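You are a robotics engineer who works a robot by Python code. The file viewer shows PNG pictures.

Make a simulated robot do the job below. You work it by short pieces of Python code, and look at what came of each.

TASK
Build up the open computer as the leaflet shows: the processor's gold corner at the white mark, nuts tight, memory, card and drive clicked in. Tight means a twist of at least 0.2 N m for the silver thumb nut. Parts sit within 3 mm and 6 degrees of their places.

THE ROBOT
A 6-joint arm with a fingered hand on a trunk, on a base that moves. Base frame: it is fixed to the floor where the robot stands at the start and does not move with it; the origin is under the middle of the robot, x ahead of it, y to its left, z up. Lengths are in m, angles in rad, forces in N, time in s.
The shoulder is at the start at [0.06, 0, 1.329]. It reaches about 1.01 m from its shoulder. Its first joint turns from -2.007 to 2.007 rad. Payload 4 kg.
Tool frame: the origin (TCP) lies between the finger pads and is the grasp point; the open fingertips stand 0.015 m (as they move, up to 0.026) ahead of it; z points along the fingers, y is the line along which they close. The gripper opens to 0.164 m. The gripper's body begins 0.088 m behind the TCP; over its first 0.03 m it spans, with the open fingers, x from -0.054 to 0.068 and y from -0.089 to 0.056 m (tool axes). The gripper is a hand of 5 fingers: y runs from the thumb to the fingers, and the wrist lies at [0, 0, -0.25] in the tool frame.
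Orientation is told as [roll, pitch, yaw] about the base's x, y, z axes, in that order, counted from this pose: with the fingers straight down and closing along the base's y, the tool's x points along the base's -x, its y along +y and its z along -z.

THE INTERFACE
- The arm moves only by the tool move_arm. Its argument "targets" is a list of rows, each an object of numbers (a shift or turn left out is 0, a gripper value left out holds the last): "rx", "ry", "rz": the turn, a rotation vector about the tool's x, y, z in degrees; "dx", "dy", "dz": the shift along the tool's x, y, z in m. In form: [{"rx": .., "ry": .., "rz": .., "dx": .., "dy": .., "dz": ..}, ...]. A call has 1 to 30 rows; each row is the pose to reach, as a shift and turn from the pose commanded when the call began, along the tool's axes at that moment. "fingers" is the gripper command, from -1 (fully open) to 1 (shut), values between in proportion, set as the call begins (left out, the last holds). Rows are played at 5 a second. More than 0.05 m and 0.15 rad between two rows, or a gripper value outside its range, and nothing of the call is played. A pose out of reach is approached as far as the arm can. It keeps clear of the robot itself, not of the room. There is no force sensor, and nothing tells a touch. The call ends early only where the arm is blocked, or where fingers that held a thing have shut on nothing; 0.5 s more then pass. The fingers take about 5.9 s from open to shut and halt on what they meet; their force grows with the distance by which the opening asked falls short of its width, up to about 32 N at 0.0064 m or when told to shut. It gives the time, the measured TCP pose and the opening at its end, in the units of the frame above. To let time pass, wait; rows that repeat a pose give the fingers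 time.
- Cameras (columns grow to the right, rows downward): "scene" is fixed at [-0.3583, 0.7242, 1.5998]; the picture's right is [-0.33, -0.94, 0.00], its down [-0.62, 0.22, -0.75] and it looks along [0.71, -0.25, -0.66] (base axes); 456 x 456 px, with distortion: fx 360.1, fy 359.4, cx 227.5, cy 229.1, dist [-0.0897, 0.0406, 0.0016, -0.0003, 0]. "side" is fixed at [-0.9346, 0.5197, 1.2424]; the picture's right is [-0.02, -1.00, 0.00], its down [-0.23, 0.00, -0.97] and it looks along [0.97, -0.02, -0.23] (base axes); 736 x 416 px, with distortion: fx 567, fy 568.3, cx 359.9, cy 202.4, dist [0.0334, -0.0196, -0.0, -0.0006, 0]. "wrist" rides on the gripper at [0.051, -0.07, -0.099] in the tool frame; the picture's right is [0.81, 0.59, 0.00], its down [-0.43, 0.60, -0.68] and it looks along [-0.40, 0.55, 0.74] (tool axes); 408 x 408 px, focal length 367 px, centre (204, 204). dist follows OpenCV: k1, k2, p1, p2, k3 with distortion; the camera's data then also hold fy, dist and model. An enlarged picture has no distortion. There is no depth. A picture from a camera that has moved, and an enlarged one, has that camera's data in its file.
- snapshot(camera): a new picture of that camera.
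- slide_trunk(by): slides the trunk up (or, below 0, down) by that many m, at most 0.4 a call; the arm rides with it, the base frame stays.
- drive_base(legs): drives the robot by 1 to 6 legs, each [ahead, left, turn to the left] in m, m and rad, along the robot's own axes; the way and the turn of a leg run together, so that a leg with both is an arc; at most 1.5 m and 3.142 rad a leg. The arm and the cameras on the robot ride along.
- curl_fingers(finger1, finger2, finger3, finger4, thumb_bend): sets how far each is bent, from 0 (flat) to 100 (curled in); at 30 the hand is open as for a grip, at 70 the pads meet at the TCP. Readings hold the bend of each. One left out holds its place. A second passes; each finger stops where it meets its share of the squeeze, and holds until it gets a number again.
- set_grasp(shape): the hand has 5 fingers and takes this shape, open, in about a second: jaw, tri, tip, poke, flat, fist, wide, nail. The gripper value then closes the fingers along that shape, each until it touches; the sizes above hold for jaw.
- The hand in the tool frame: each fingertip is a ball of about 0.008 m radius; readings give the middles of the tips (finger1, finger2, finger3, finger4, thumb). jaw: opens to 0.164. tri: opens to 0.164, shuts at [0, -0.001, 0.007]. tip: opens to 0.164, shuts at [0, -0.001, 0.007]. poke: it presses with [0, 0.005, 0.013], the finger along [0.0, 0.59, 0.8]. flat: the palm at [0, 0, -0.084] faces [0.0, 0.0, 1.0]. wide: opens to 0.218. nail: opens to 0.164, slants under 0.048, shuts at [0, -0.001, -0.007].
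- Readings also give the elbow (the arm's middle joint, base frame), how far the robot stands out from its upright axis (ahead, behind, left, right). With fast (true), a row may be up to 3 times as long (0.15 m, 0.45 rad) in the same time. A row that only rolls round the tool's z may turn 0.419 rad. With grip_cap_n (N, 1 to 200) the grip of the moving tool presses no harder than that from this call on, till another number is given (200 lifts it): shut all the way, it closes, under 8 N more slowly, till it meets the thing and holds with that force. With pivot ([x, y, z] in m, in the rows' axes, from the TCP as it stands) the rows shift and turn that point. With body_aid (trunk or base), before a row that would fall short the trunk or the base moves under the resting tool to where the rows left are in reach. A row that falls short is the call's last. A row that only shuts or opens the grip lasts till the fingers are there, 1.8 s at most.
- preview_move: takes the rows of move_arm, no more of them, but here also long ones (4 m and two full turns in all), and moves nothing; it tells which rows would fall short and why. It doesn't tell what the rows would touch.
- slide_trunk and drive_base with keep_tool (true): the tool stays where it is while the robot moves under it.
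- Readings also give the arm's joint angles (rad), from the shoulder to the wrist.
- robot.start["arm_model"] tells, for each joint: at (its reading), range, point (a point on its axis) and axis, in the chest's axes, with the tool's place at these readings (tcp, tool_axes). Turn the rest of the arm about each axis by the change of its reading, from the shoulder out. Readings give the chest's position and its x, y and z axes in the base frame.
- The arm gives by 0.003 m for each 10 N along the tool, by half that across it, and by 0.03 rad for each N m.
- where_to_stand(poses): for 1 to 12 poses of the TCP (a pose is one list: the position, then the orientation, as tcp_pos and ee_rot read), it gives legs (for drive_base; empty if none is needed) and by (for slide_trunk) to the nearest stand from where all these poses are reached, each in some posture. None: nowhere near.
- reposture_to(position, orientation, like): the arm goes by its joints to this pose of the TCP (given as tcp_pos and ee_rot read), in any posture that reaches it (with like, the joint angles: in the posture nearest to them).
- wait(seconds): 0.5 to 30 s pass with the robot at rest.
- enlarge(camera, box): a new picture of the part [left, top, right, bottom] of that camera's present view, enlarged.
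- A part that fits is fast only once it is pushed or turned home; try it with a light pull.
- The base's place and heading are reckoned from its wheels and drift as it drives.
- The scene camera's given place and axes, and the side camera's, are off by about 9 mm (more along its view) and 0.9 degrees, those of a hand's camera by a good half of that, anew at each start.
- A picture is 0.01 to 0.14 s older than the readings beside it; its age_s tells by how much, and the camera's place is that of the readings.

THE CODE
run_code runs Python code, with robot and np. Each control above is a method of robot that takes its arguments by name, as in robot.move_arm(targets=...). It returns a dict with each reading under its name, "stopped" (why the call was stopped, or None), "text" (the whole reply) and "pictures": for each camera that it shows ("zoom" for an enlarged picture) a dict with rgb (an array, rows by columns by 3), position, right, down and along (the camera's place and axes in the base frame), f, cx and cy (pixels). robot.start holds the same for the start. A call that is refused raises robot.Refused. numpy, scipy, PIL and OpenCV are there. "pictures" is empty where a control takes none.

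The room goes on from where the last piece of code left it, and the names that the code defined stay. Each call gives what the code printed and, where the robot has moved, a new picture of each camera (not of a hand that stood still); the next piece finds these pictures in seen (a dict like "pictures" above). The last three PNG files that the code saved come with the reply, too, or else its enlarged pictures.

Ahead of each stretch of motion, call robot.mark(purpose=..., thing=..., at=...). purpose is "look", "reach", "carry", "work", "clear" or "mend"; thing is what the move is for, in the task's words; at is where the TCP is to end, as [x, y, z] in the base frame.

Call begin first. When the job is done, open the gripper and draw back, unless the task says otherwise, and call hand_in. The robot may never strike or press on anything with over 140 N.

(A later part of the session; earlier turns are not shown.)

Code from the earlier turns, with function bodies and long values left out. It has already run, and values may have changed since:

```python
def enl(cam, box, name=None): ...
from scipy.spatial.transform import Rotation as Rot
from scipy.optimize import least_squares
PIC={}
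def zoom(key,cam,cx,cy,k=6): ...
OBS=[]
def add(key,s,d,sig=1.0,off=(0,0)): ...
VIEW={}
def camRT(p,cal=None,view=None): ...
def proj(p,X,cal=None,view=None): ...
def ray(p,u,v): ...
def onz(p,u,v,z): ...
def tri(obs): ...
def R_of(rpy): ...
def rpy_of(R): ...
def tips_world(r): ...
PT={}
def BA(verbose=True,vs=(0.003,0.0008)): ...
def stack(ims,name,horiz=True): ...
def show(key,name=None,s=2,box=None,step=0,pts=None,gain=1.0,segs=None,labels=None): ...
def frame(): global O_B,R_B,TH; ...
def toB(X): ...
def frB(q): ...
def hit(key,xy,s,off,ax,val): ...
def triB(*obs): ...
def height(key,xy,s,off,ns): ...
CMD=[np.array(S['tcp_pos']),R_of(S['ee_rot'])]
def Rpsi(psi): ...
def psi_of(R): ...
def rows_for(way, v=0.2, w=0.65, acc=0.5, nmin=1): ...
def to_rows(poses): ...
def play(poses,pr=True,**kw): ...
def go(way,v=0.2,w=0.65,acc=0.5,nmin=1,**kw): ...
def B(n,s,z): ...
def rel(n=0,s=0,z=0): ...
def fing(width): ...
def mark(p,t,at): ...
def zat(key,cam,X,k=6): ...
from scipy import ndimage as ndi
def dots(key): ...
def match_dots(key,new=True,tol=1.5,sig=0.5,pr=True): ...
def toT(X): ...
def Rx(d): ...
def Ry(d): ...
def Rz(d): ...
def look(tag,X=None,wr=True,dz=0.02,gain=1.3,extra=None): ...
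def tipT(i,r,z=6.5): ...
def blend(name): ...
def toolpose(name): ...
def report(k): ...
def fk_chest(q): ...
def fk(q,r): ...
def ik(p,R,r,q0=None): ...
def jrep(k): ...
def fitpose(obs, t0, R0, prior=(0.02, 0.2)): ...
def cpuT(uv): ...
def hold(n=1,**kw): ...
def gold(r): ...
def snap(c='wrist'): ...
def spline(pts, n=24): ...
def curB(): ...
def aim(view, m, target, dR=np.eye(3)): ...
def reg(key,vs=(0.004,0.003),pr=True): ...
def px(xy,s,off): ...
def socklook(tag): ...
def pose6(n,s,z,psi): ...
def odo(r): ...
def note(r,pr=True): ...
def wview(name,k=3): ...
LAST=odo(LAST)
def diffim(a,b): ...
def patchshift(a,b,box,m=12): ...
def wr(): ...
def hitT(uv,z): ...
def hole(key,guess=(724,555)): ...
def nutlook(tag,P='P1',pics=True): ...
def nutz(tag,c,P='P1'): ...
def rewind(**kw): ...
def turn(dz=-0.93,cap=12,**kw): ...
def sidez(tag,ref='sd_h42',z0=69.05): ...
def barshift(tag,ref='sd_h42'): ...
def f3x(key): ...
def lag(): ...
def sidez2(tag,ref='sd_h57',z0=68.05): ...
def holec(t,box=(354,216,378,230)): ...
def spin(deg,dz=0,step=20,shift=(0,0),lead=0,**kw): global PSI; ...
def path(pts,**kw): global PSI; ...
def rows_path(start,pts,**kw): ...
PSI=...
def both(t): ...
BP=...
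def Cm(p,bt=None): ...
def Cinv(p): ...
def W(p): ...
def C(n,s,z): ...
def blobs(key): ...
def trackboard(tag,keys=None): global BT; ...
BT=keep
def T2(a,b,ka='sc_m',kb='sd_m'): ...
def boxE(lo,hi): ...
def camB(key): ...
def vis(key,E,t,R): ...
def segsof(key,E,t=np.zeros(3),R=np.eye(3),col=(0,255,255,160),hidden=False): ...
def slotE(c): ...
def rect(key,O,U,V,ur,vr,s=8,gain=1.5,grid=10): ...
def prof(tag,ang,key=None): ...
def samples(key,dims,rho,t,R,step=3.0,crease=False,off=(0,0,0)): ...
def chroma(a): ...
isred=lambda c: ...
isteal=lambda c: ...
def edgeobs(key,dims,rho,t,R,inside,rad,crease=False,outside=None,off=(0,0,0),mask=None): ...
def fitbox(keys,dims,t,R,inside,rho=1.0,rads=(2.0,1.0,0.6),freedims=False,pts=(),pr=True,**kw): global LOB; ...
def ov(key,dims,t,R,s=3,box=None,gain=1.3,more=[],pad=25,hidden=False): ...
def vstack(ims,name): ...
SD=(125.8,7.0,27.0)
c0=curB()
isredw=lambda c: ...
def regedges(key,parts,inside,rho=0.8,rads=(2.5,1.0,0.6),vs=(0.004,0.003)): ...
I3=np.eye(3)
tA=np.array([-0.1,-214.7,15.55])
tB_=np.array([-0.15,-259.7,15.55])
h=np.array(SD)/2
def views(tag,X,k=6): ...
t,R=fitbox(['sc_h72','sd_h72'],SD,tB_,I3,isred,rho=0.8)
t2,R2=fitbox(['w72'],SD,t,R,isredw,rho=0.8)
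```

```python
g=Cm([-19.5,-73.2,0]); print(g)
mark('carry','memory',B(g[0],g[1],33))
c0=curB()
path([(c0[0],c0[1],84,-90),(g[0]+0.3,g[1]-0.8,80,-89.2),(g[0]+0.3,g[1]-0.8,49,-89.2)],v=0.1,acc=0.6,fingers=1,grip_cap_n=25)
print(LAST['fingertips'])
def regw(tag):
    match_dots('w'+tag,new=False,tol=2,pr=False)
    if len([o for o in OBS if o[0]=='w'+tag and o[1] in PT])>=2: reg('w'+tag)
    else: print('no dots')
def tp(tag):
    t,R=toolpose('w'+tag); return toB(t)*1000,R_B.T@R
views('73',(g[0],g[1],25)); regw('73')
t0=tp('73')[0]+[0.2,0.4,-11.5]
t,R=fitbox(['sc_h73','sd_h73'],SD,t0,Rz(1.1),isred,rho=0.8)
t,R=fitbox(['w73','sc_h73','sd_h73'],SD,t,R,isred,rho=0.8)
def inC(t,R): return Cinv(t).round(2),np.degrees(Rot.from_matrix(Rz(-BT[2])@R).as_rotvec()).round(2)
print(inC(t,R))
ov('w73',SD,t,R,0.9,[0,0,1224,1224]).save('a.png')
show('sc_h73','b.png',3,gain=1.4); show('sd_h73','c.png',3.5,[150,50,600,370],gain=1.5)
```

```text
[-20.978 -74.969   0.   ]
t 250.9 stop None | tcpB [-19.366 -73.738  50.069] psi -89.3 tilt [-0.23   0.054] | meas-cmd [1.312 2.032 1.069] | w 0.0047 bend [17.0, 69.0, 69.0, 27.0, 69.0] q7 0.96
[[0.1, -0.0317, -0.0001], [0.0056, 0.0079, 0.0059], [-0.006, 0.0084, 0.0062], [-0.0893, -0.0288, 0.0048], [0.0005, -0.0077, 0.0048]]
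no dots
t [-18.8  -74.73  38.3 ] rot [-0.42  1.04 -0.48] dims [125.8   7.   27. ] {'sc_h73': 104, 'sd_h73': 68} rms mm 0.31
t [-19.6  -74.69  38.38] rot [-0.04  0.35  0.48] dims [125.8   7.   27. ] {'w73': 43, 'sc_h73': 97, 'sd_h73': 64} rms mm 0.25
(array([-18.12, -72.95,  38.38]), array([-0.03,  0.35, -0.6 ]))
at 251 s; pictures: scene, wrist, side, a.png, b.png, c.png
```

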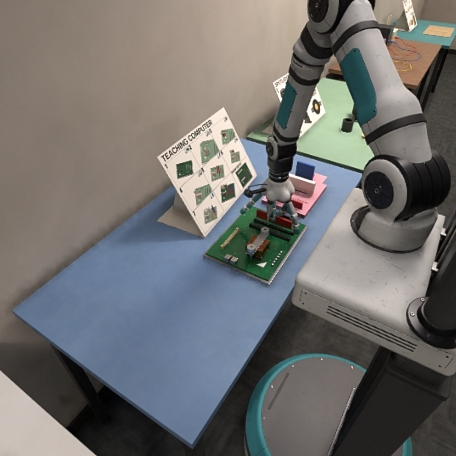

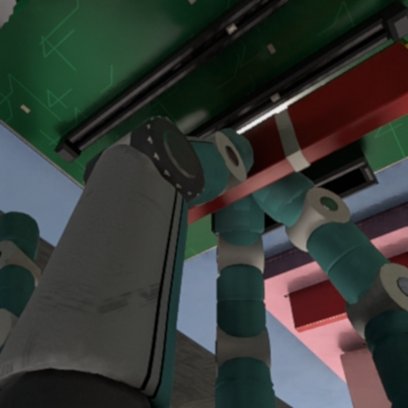

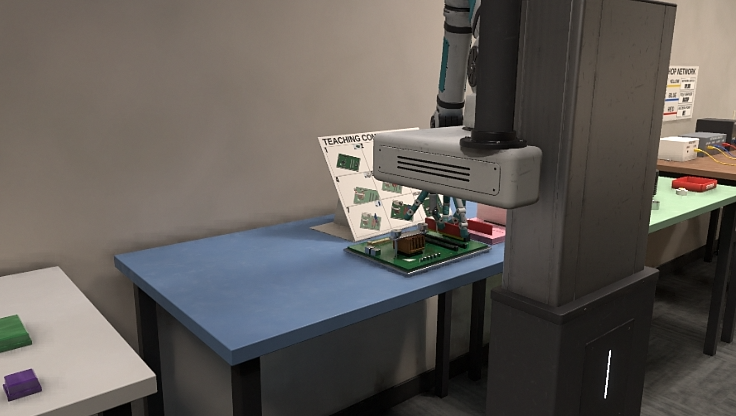

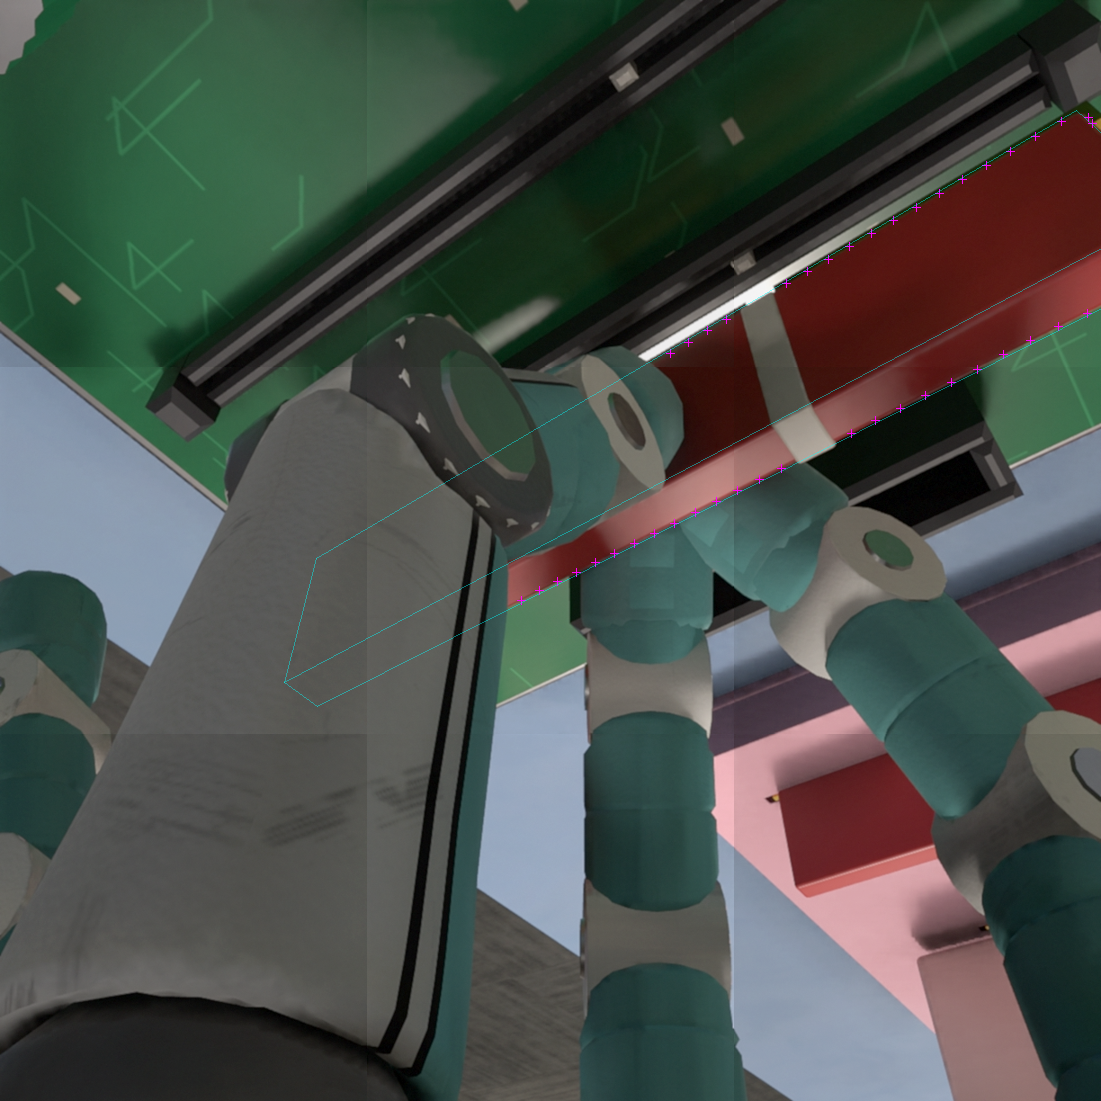

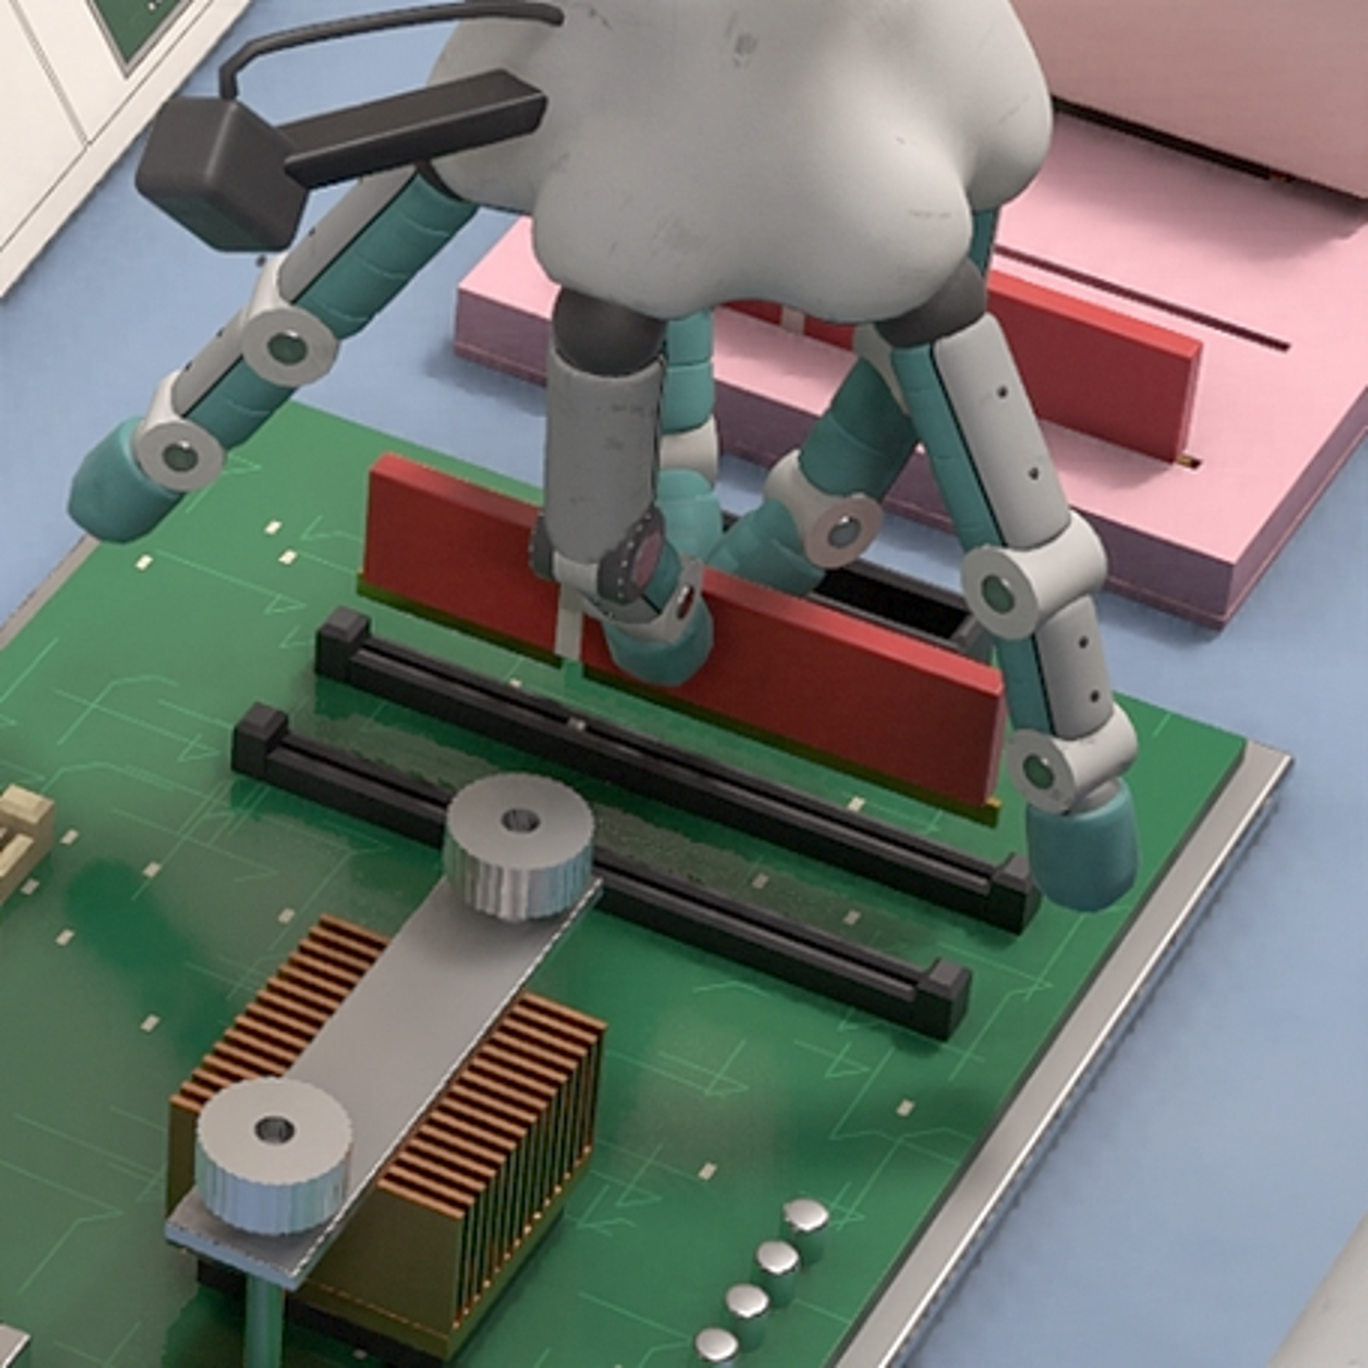

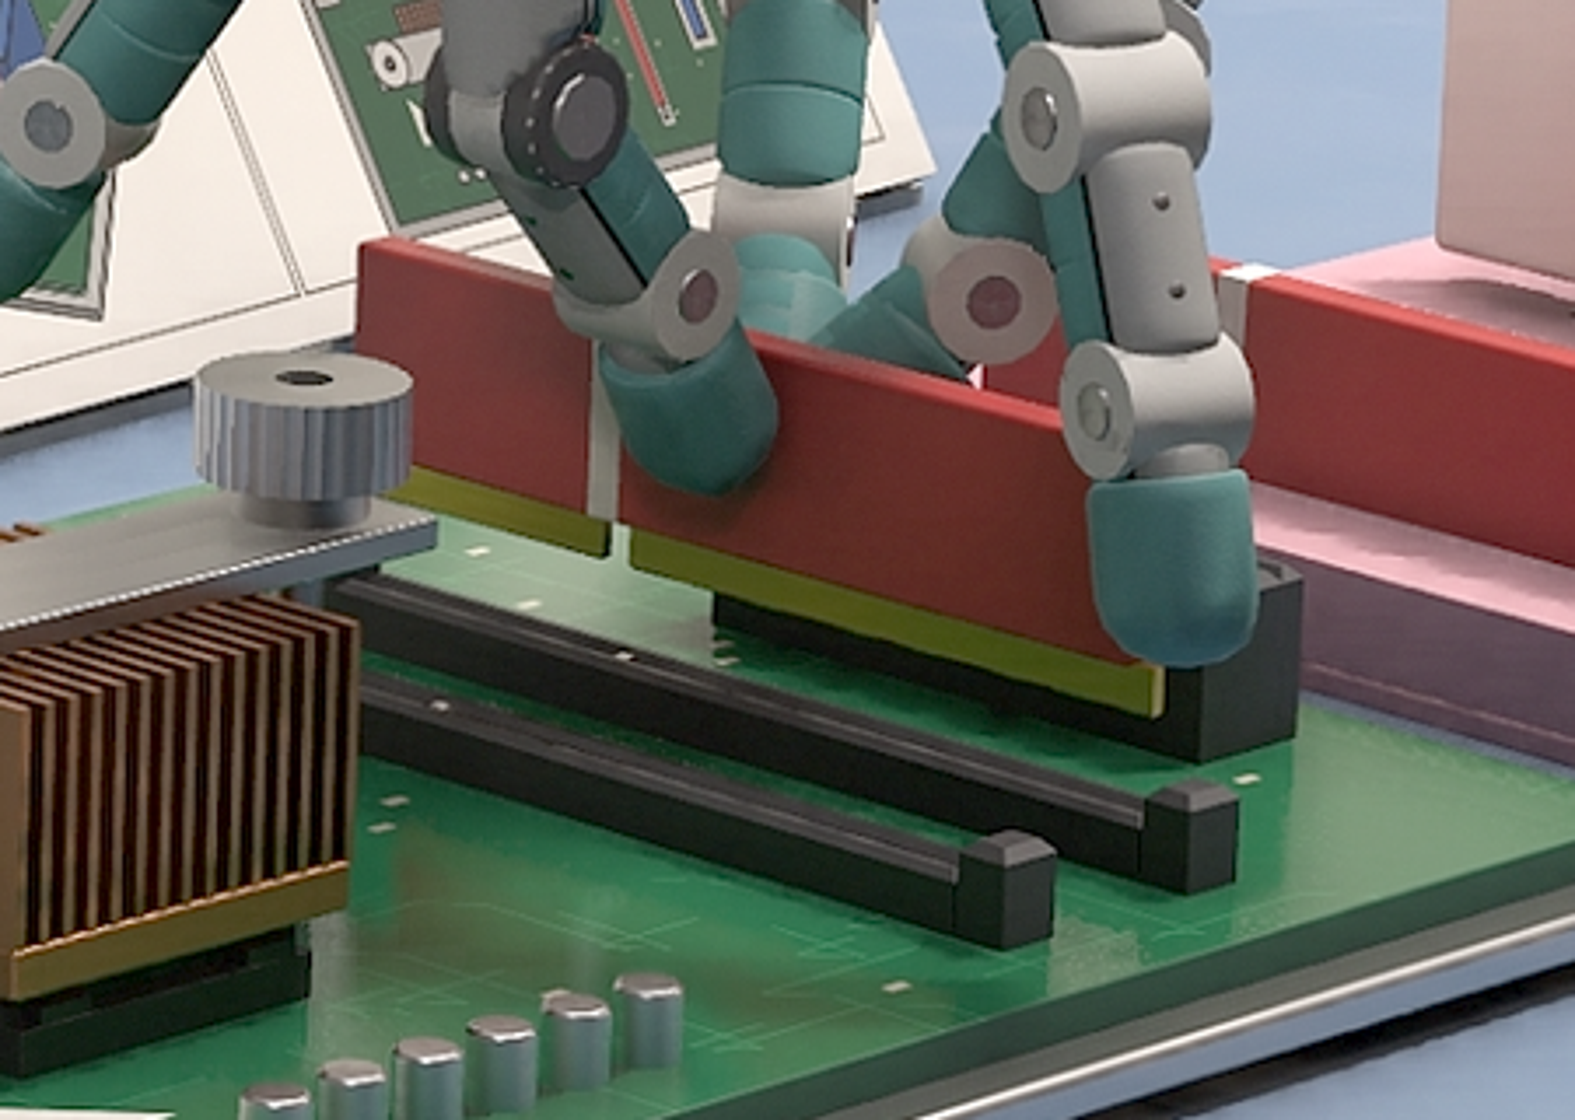

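```python
def finddots(key,rad=22,sig=0.5,keys=True):
    a=PIC[key]['rgb'].astype(float); out={}
    for n in [n for n in BP if n[0]=='q']+(['K1','K2'] if keys else []):
        u=proj(key,PT[n]); x,y=int(u[0]),int(u[1]); R_,t_=camRT(PIC[key])
        if (PT[n]-t_)@R_[:,2]<0.02 or not(10<x<1214 and 10<y<1214): continue
        mm=PIC[key]['f']/np.linalg.norm(PT[n]-t_)/1000; r=int(rad+3*mm); l,tt=max(x-r,0),max(y-r,0)
        p=a[tt:y+r,l:x+r]; red=p[...,0]; b=np.median(red); 
        if n[0]=='q':
            if np.median(p[...,1])<1.15*b: continue
            m=(red>0.93*p[...,1])&(red>b+18)
        else: m=red>0.5*(np.percentile(red,99.3)+np.percentile(red,85))
        L,k=ndi.label(m); best=None
        for i in range(1,k+1):
            mk=L==i; ar=mk.sum()/mm**2
            if mk[0].any() or mk[-1].any() or mk[:,0].any() or mk[:,-1].any() or not 1.6<ar<11: continue
            cy,cx=ndi.center_of_mass(mk); c=np.array([cx+l+.5,cy+tt+.5])
            if best is None or np.linalg.norm(c-u)<np.linalg.norm(best-u): best=c
        if best is not None and np.linalg.norm(best-u)<rad: out[n]=tuple(best)
    return out
def regw(tag,keys=True,extra={},skip=()):
    key='w'+tag; OBS[:]=[o for o in OBS if o[0]!=key]; d=finddots(key,keys=keys); d.update(extra); d={k:v for k,v in d.items() if k not in skip}
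    print({k:np.round(v,1).tolist() for k,v in d.items()})
    if len(d)>=2: add(key,1,d,0.5); reg(key)
trackboard('73',['sc_h73'])
regw('73',extra={'K1':(624.5/.9,76.3/.9),'K2':(743/.9,263.5/.9)})
stack([show('w73',None,4,[760,250,960,540],gain=1.5),show('w73',None,4,[1024,0,1224,290],gain=1.5)],'a.png')
stack([show('sd_h73',None,12,[305,185,345,225],gain=1.5),show('sd_h73',None,12,[455,225,495,265],gain=1.5),show('sc_h73',None,12,[110,170,150,210],gain=1.5),show('sc_h73',None,12,[305,245,345,285],gain=1.5)],'b.png')
```

```text
board [-2.765 -1.571  1.083] 12 of 53 rms 0.08
{'q9': [814.6, 146.1], 'q18': [76.0, 326.6], 'q11': [503.5, 357.4], 'K1': [693.9, 84.8], 'K2': [825.6, 292.8]}
w73 5 pts rms 2.32 [('q11', np.float64(3.0)), ('K1', np.float64(3.0))]
w73 true [-20.753 -74.98   49.444] psi -89.27 tilt [-0.092  0.009] | true-cmd [-0.076  0.789  0.444] rot [ 0.009  0.092 -0.066] | true-read [-1.388 -1.242 -0.625]
at 251 s; pictures: a.png, b.png
```

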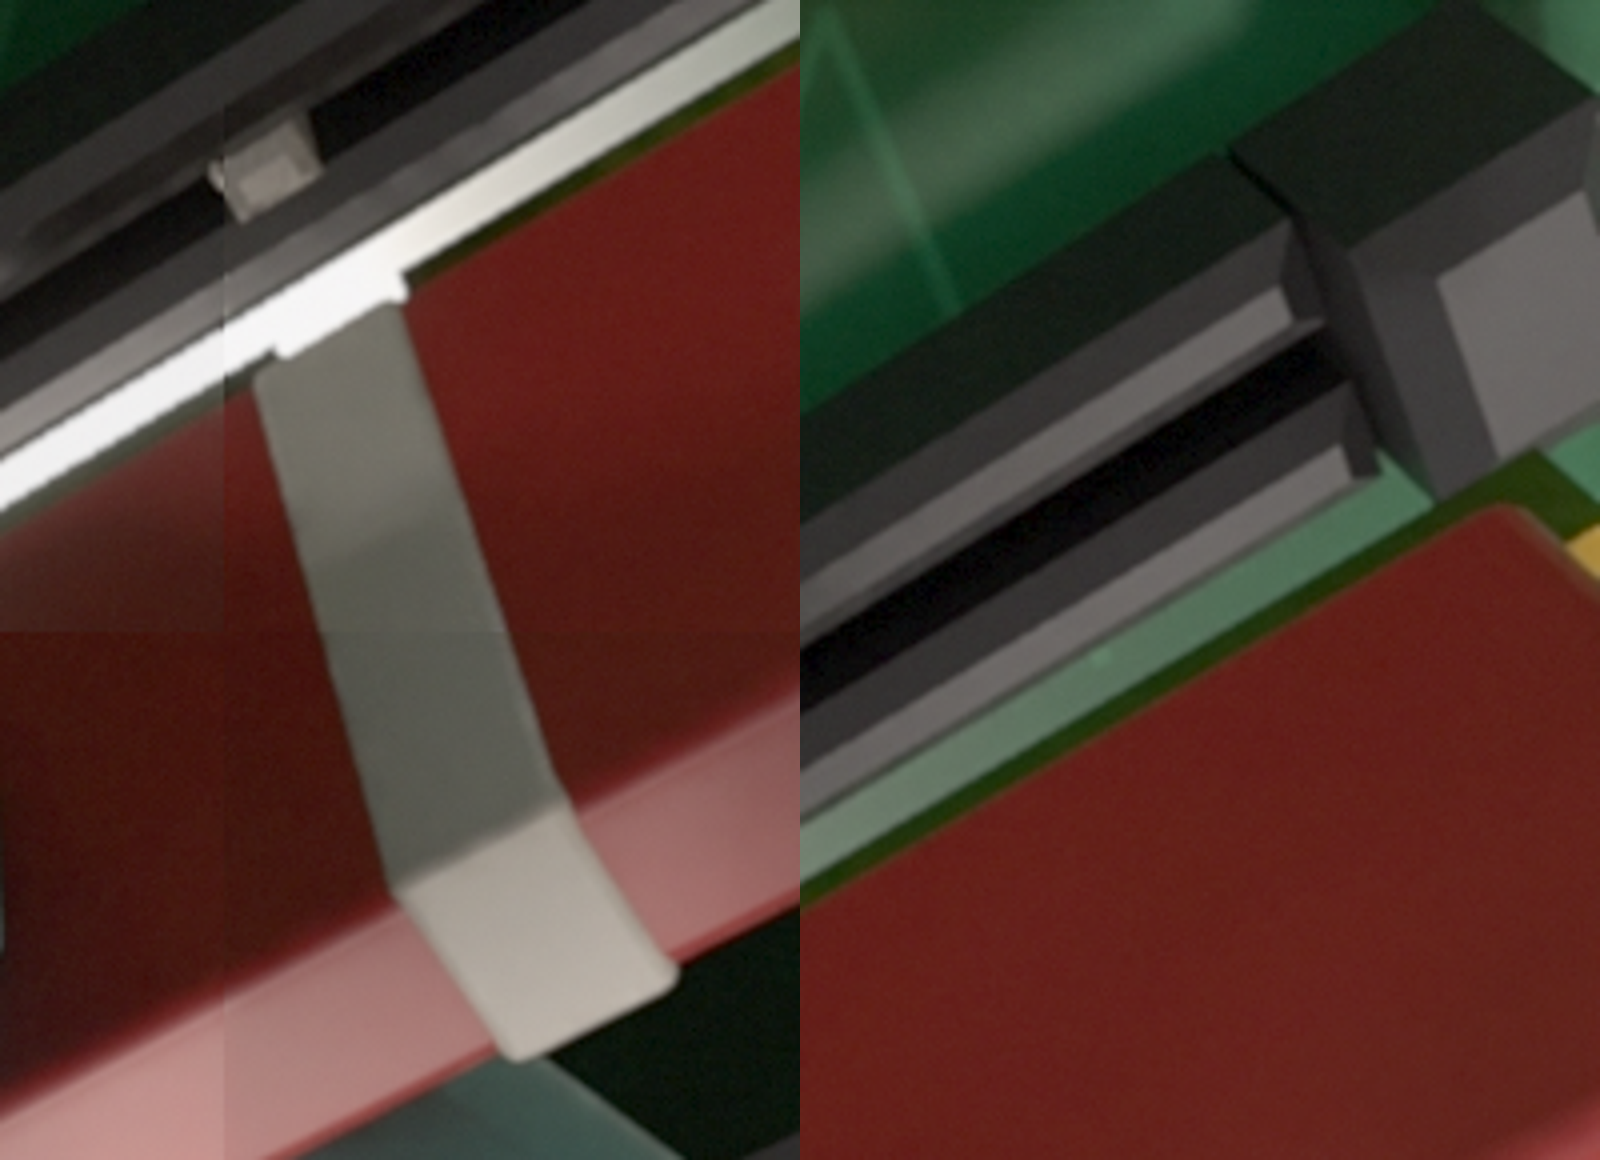

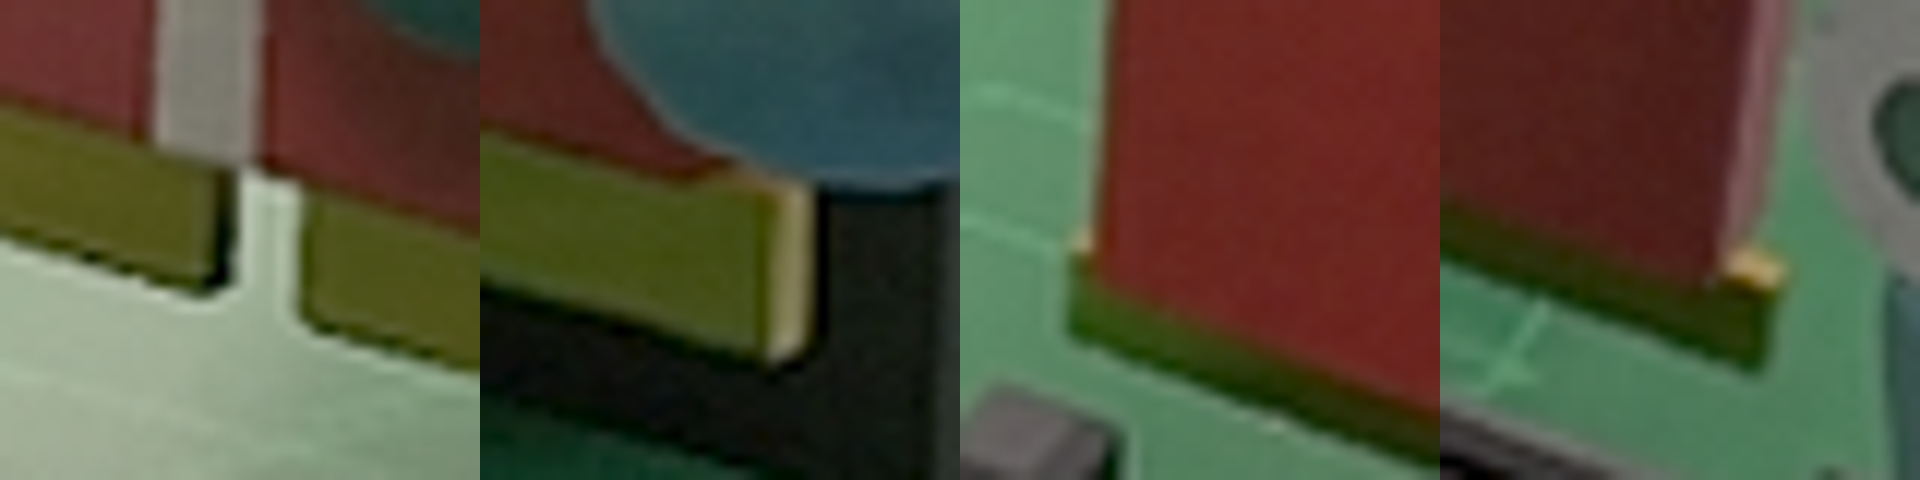

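```python
trackboard('73')
regw('73',extra={'K1':(624.5/.9,76.3/.9),'K2':(827,294)},skip=('q11',))
O=(0,0)
print('+n end',Cinv(triB(('w73',(1207.75,112.75),1,O),('sc_h73',(118.8,197.5),1,O))))
print('notch',Cinv(triB(('w73',(844.5,326.9),1,O),('sd_h73',(326.25,211),1,O))))
print('-n end',Cinv(triB(('sc_h73',(331.9,276.25),1,O),('sd_h73',(479,255.6),1,O))))
for z in (18.0,18.5):
    print(z,[Cinv(hit(k,u,1,O,2,z)).round(2) for k,u in (('w73',(1207.75,112.75)),('sc_h73',(118.8,197.5)),('w73',(844.5,326.9)),('sd_h73',(326.25,211)),('sc_h73',(331.9,276.25)),('sd_h73',(479,255.6)))])
pts=[('w73',(64.9,.9,-19.6),(1207.75,112.75),1),('w73',(19.5,.9,-19.6),(844.5,326.9),0.7),('w73',(19.5,0,13.7),(894.7,482.6),0.7),('sd_h73',(-64.9,.9,-19.6),(479,255.6),.3),('sd_h73',(19.5,.9,-19.6),(326.25,211),.3),('sc_h73',(64.9,.9,-19.6),(118.8,197.5),.3),('sc_h73',(-64.9,.9,-19.6),(331.9,276.25),.3)]
t,R=fitbox(['w73','sc_h73','sd_h73'],SD,t,R,isred,rho=0.8,pts=pts,outside=lambda c:not isred(c) and not isteal(c))
print(inC(t,R)); print([(k,(proj(k,W(t+R@np.array(m)))-uv).round(1)) for k,m,uv,s in pts])
def slotE(c): 
    return boxE((-85,c+1.2,0),(46,c+4.3,6.2),)+boxE((-85,c-4.3,0),(46,c-1.2,6.2))+boxE((-92,c-4.3,0),(-85,c+4.3,10.5))+boxE((46,c-4.3,0),(53,c+4.3,10.5))
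SL=slotE(-40.15)+slotE(-73.2)
BL=boxE((-64.9,-.9,-19.6),(64.9,.9,-13.5))
def bsegs(key,E,col=(255,255,0,130)): return segsof(key,E,np.array([BT[0],BT[1],0]),Rz(BT[2]),col)
ov('w73',SD,t,R,1.5,[100,0,1224,720],more=bsegs('w73',SL)+segsof('w73',BL,t,R),gain=1.7).save('a.png')
vstack([ov(k,SD,t,R,5,more=bsegs(k,slotE(-73.2))+segsof(k,BL,t,R),gain=1.6,pad=10) for k in ('sc_h73','sd_h73')],'b.png')
```

```text
board [-2.879 -1.445  1.064] 37 of 143 rms 0.06
{'q9': [814.6, 146.1], 'q18': [76.0, 326.6], 'K1': [693.9, 84.8], 'K2': [827, 294]}
w73 4 pts rms 2.08 [('K1', np.float64(4.0))]
w73 true [-20.862 -74.875  49.133] psi -89.29 tilt [-0.115  0.09 ] | true-cmd [-0.184  0.894  0.133] rot [ 0.09   0.115 -0.095] | true-read [-1.496 -1.138 -0.936]
+n end [ 46.148 -71.713  20.405]
notch [  1.359 -72.015  19.194]
-n end [-82.987 -72.084  19.062]
18.0 [array([ 46.54, -73.16,  18.  ]), array([ 47.54, -74.3 ,  18.  ]), array([  1.16, -72.74,  18.  ]), array([  4.11, -75.03,  18.  ]), array([-82.72, -73.63,  18.  ]), array([-80.9 , -74.26,  18.  ])]
18.5 [array([ 46.43, -72.88,  18.5 ]), array([ 47.28, -73.74,  18.5 ]), array([  1.23, -72.46,  18.5 ]), array([  2.94, -73.72,  18.5 ]), array([-82.9 , -73.08,  18.5 ]), array([-81.96, -72.95,  18.5 ])]
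t [-19.78 -74.53  38.44] rot [-0.42  0.31  0.56] dims [125.8   7.   27. ] {'w73': 37, 'sc_h73': 82, 'sd_h73': 55} rms mm 0.11
(array([-18.26, -72.76,  38.44]), array([-0.42,  0.31, -0.51]))
[('w73', array([ 0.2, -2.9])), ('w73', array([-1.4, -0.4])), ('w73', array([-1.3,  1.1])), ('sd_h73', array([ 0.1, -0.2])), ('sd_h73', array([0.7, 1. ])), ('sc_h73', array([0.2, 1.6])), ('sc_h73', array([-0.5,  1. ]))]
at 251 s; pictures: a.png, b.png
```

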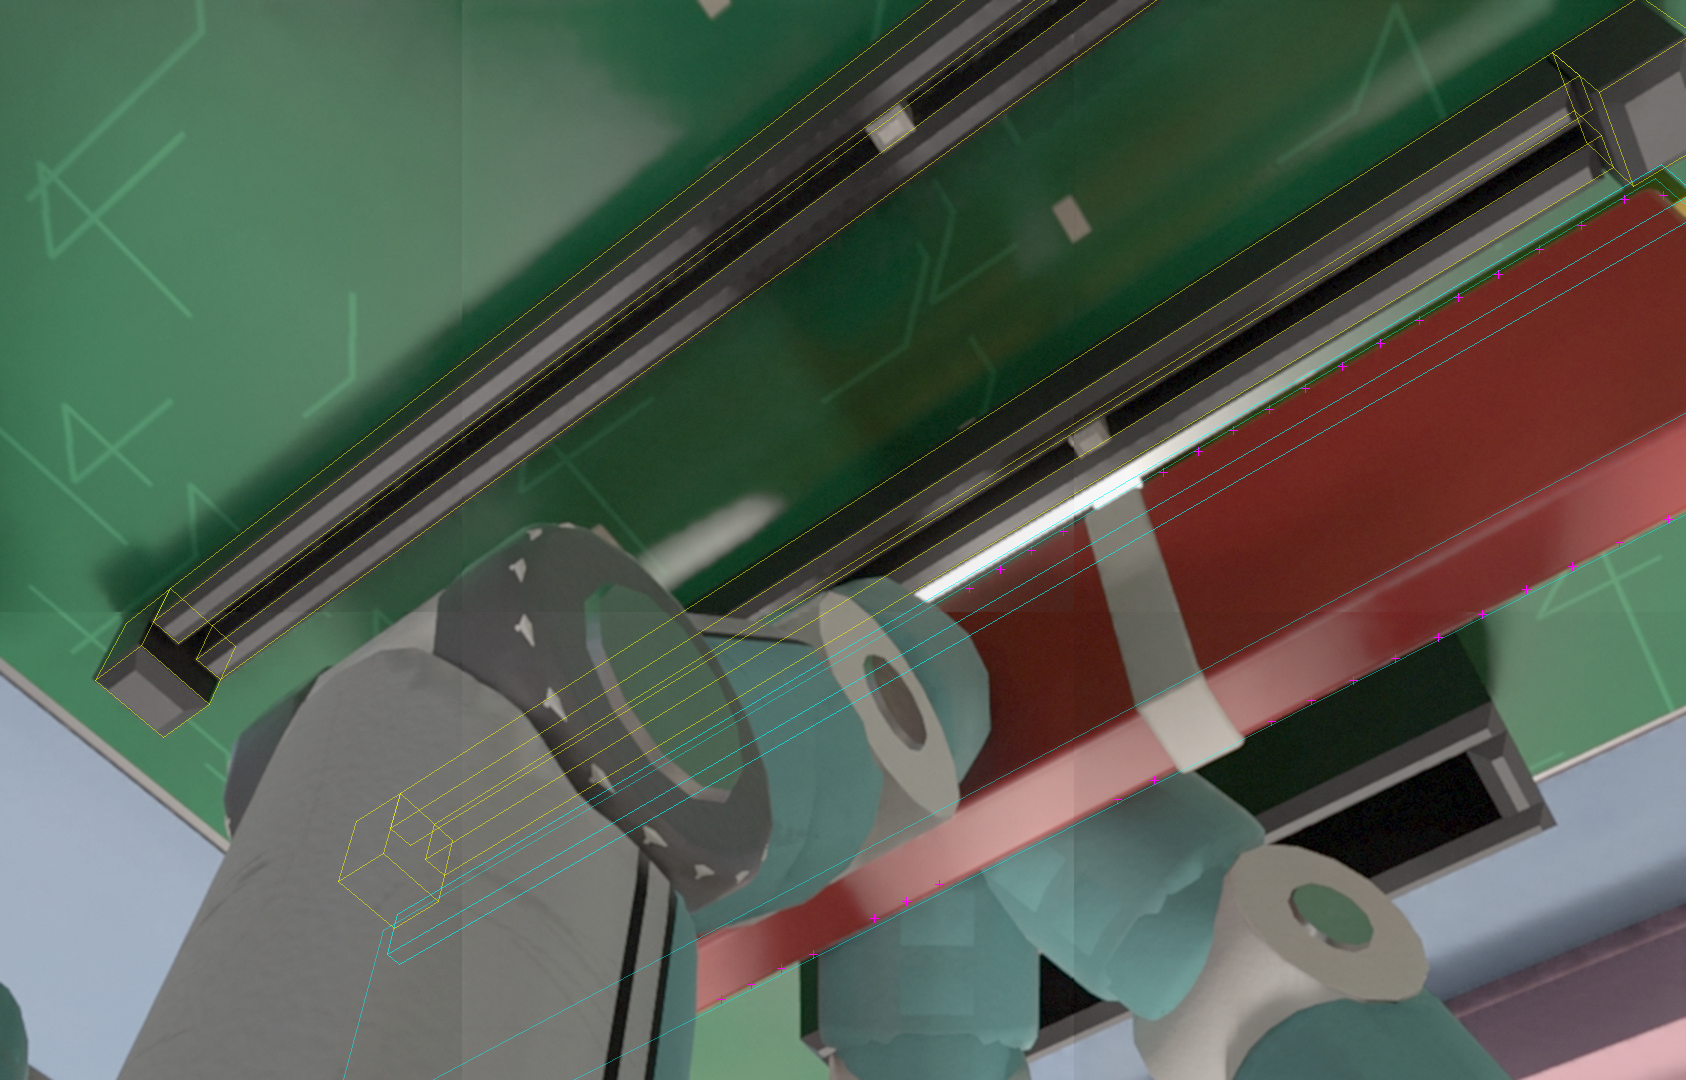

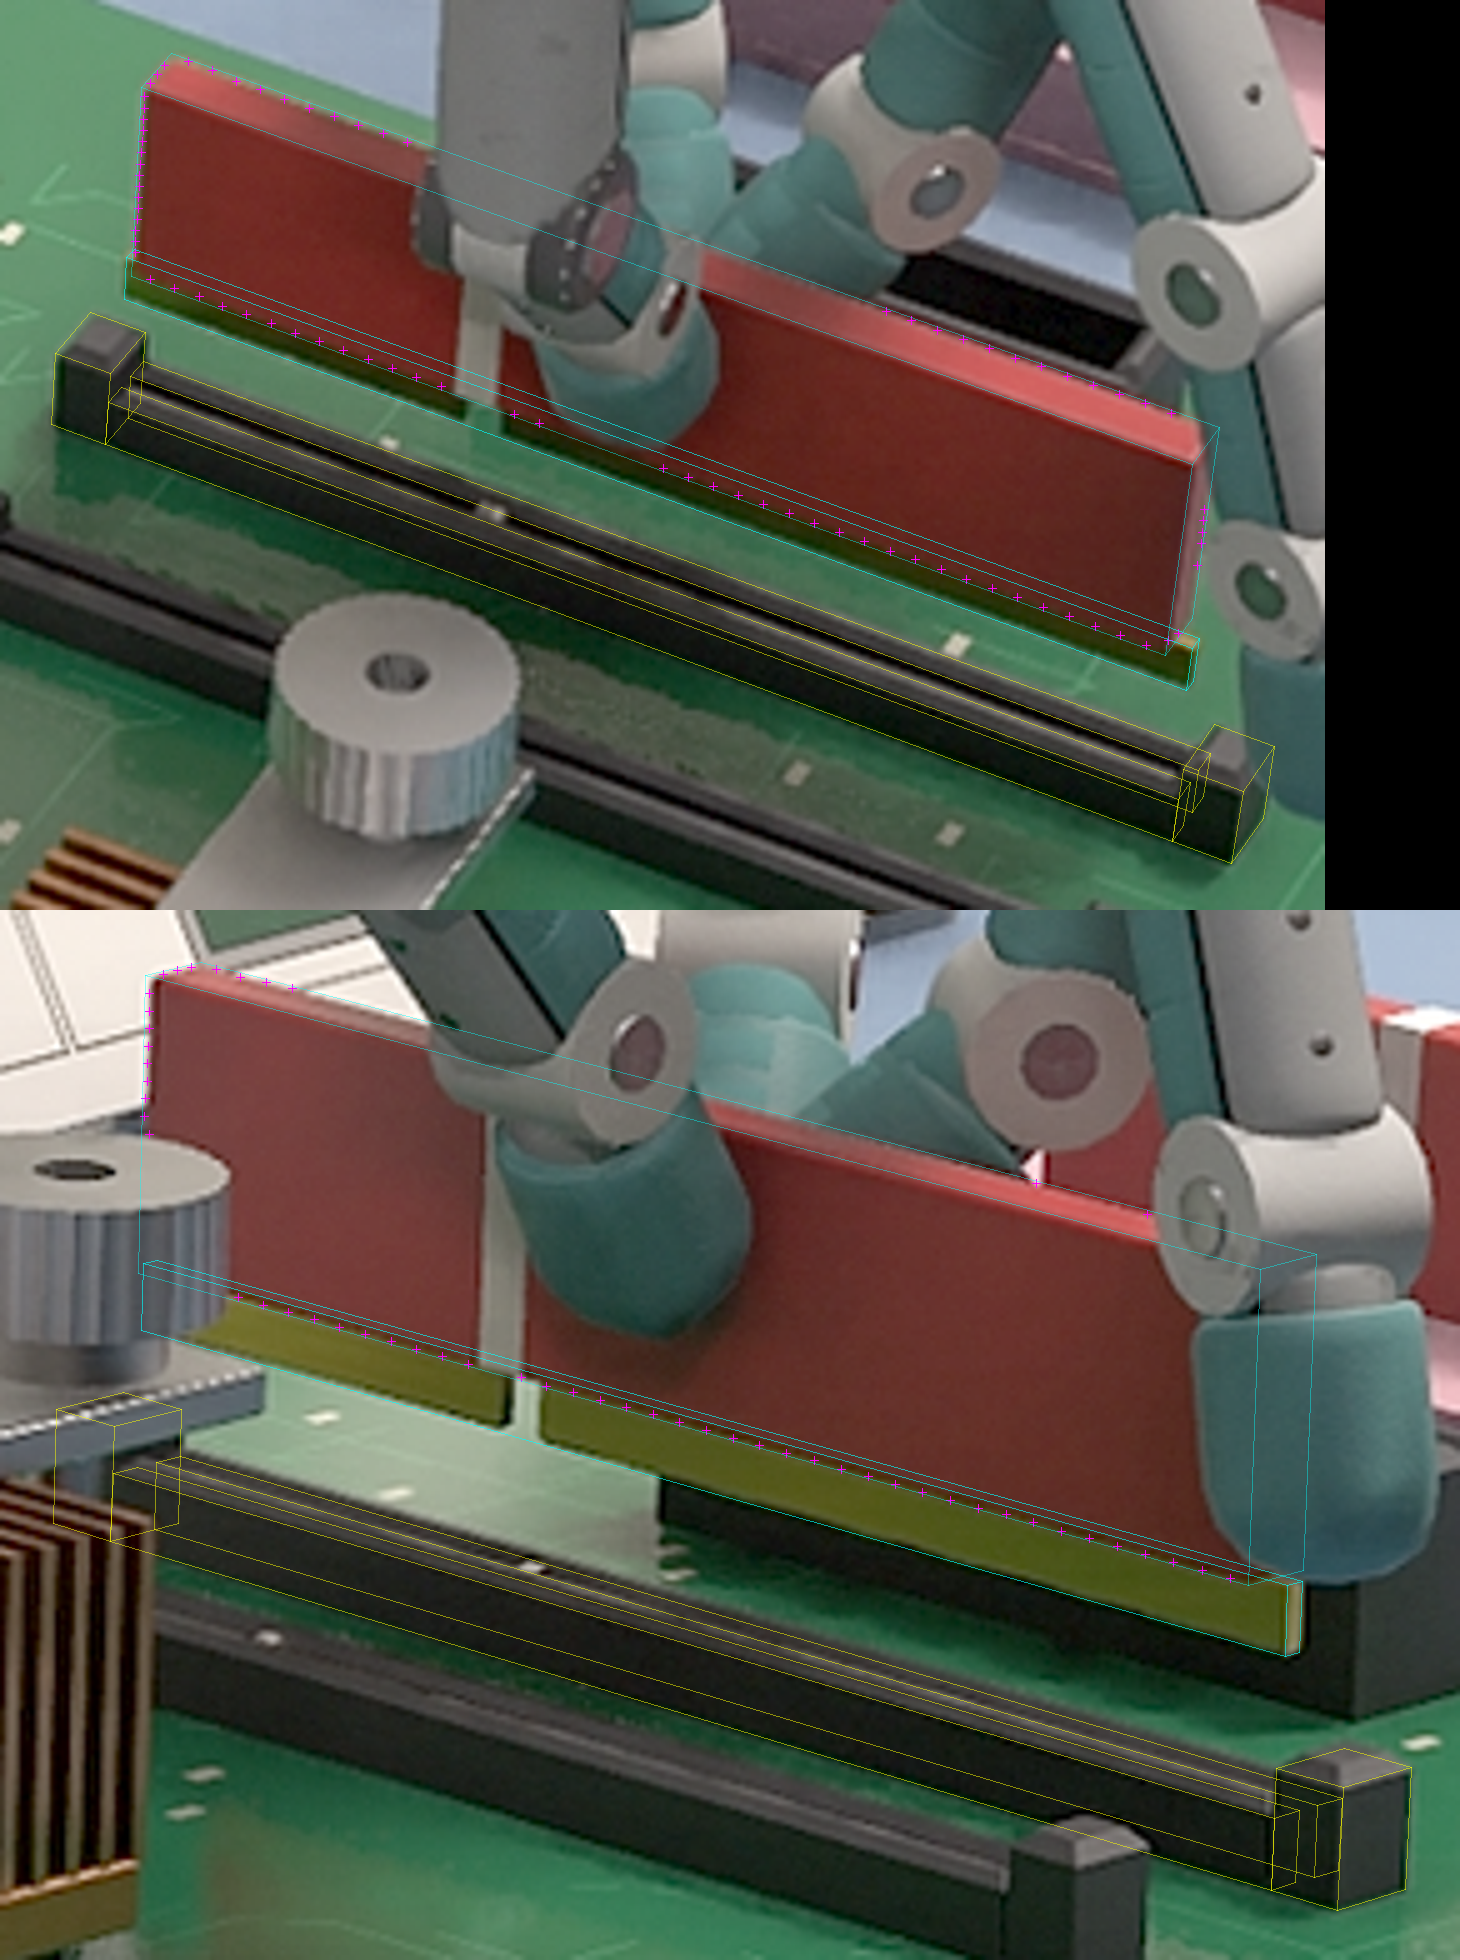

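```python
def relR(dpsi): return R_B@Rz(dpsi)@R_B.T@CMD[1]
Rn=relR(0.3)
go([(rel(-1.2,-0.3,-4.5),Rn),(rel(-1.2,-0.3,-14),None)],v=0.012,acc=0.3); PSI+=0.3
def sticklook(tag,tg,Rg,slot,pics=True,wr=True,**kw):
    views(tag,tg); 
    if wr: regw(tag,**kw)
    t,R=fitbox((['w'+tag] if wr else [])+['sc_h'+tag,'sd_h'+tag],SD,tg,Rg,isred,rho=0.8,rads=(3,1.5,0.7),outside=lambda c:not isred(c) and not isteal(c))
    print('in board frame',inC(t,R),'blade bottom z at ends',[(t+R@[x,0,-19.3])[2].round(2) for x in (-65,65)])
    if pics:
        if wr: ov('w'+tag,SD,t,R,1.2,[100,0,1224,720],gain=1.7).save('a.png')
        vstack([ov(k+tag,SD,t,R,4,gain=1.6,pad=25) for k in ('sc_h','sd_h')],'b.png')
    return t,R
t,R=sticklook('74',t+[-1.2,-.3,-14],Rz(0.3)@R,-73.2,skip=('q11',))
```

```text
t 252.6 stop None | tcpB [-21.43  -75.671  37.069] psi -88.8 tilt [-0.116  0.055] | meas-cmd [0.448 0.398 2.069] | w 0.0048 bend [17.0, 69.0, 70.0, 27.0, 69.0] q7 0.951
{'q9': [833.5, 172.2], 'q18': [45.9, 355.3], 'K1': [707.7, 109.3]}
w74 3 pts rms 1.67 []
w74 true [-22.062 -75.374  37.781] psi -88.84 tilt [-0.019  0.041] | true-cmd [-0.184  0.695  2.781] rot [0.041 0.019 0.057] | true-read [-0.632  0.298  0.712]
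t [-21.13 -74.26  28.37] rot [-0.38  1.16 -0.14] dims [125.8   7.   27. ] {'w74': 34, 'sc_h74': 87, 'sd_h74': 49} rms mm 0.27
in board frame (array([-19.6 , -72.47,  28.37]), array([-0.37,  1.16, -1.2 ])) blade bottom z at ends [np.float64(10.38), np.float64(7.76)]
at 253 s; pictures: scene, wrist, side, a.png, b.png
```

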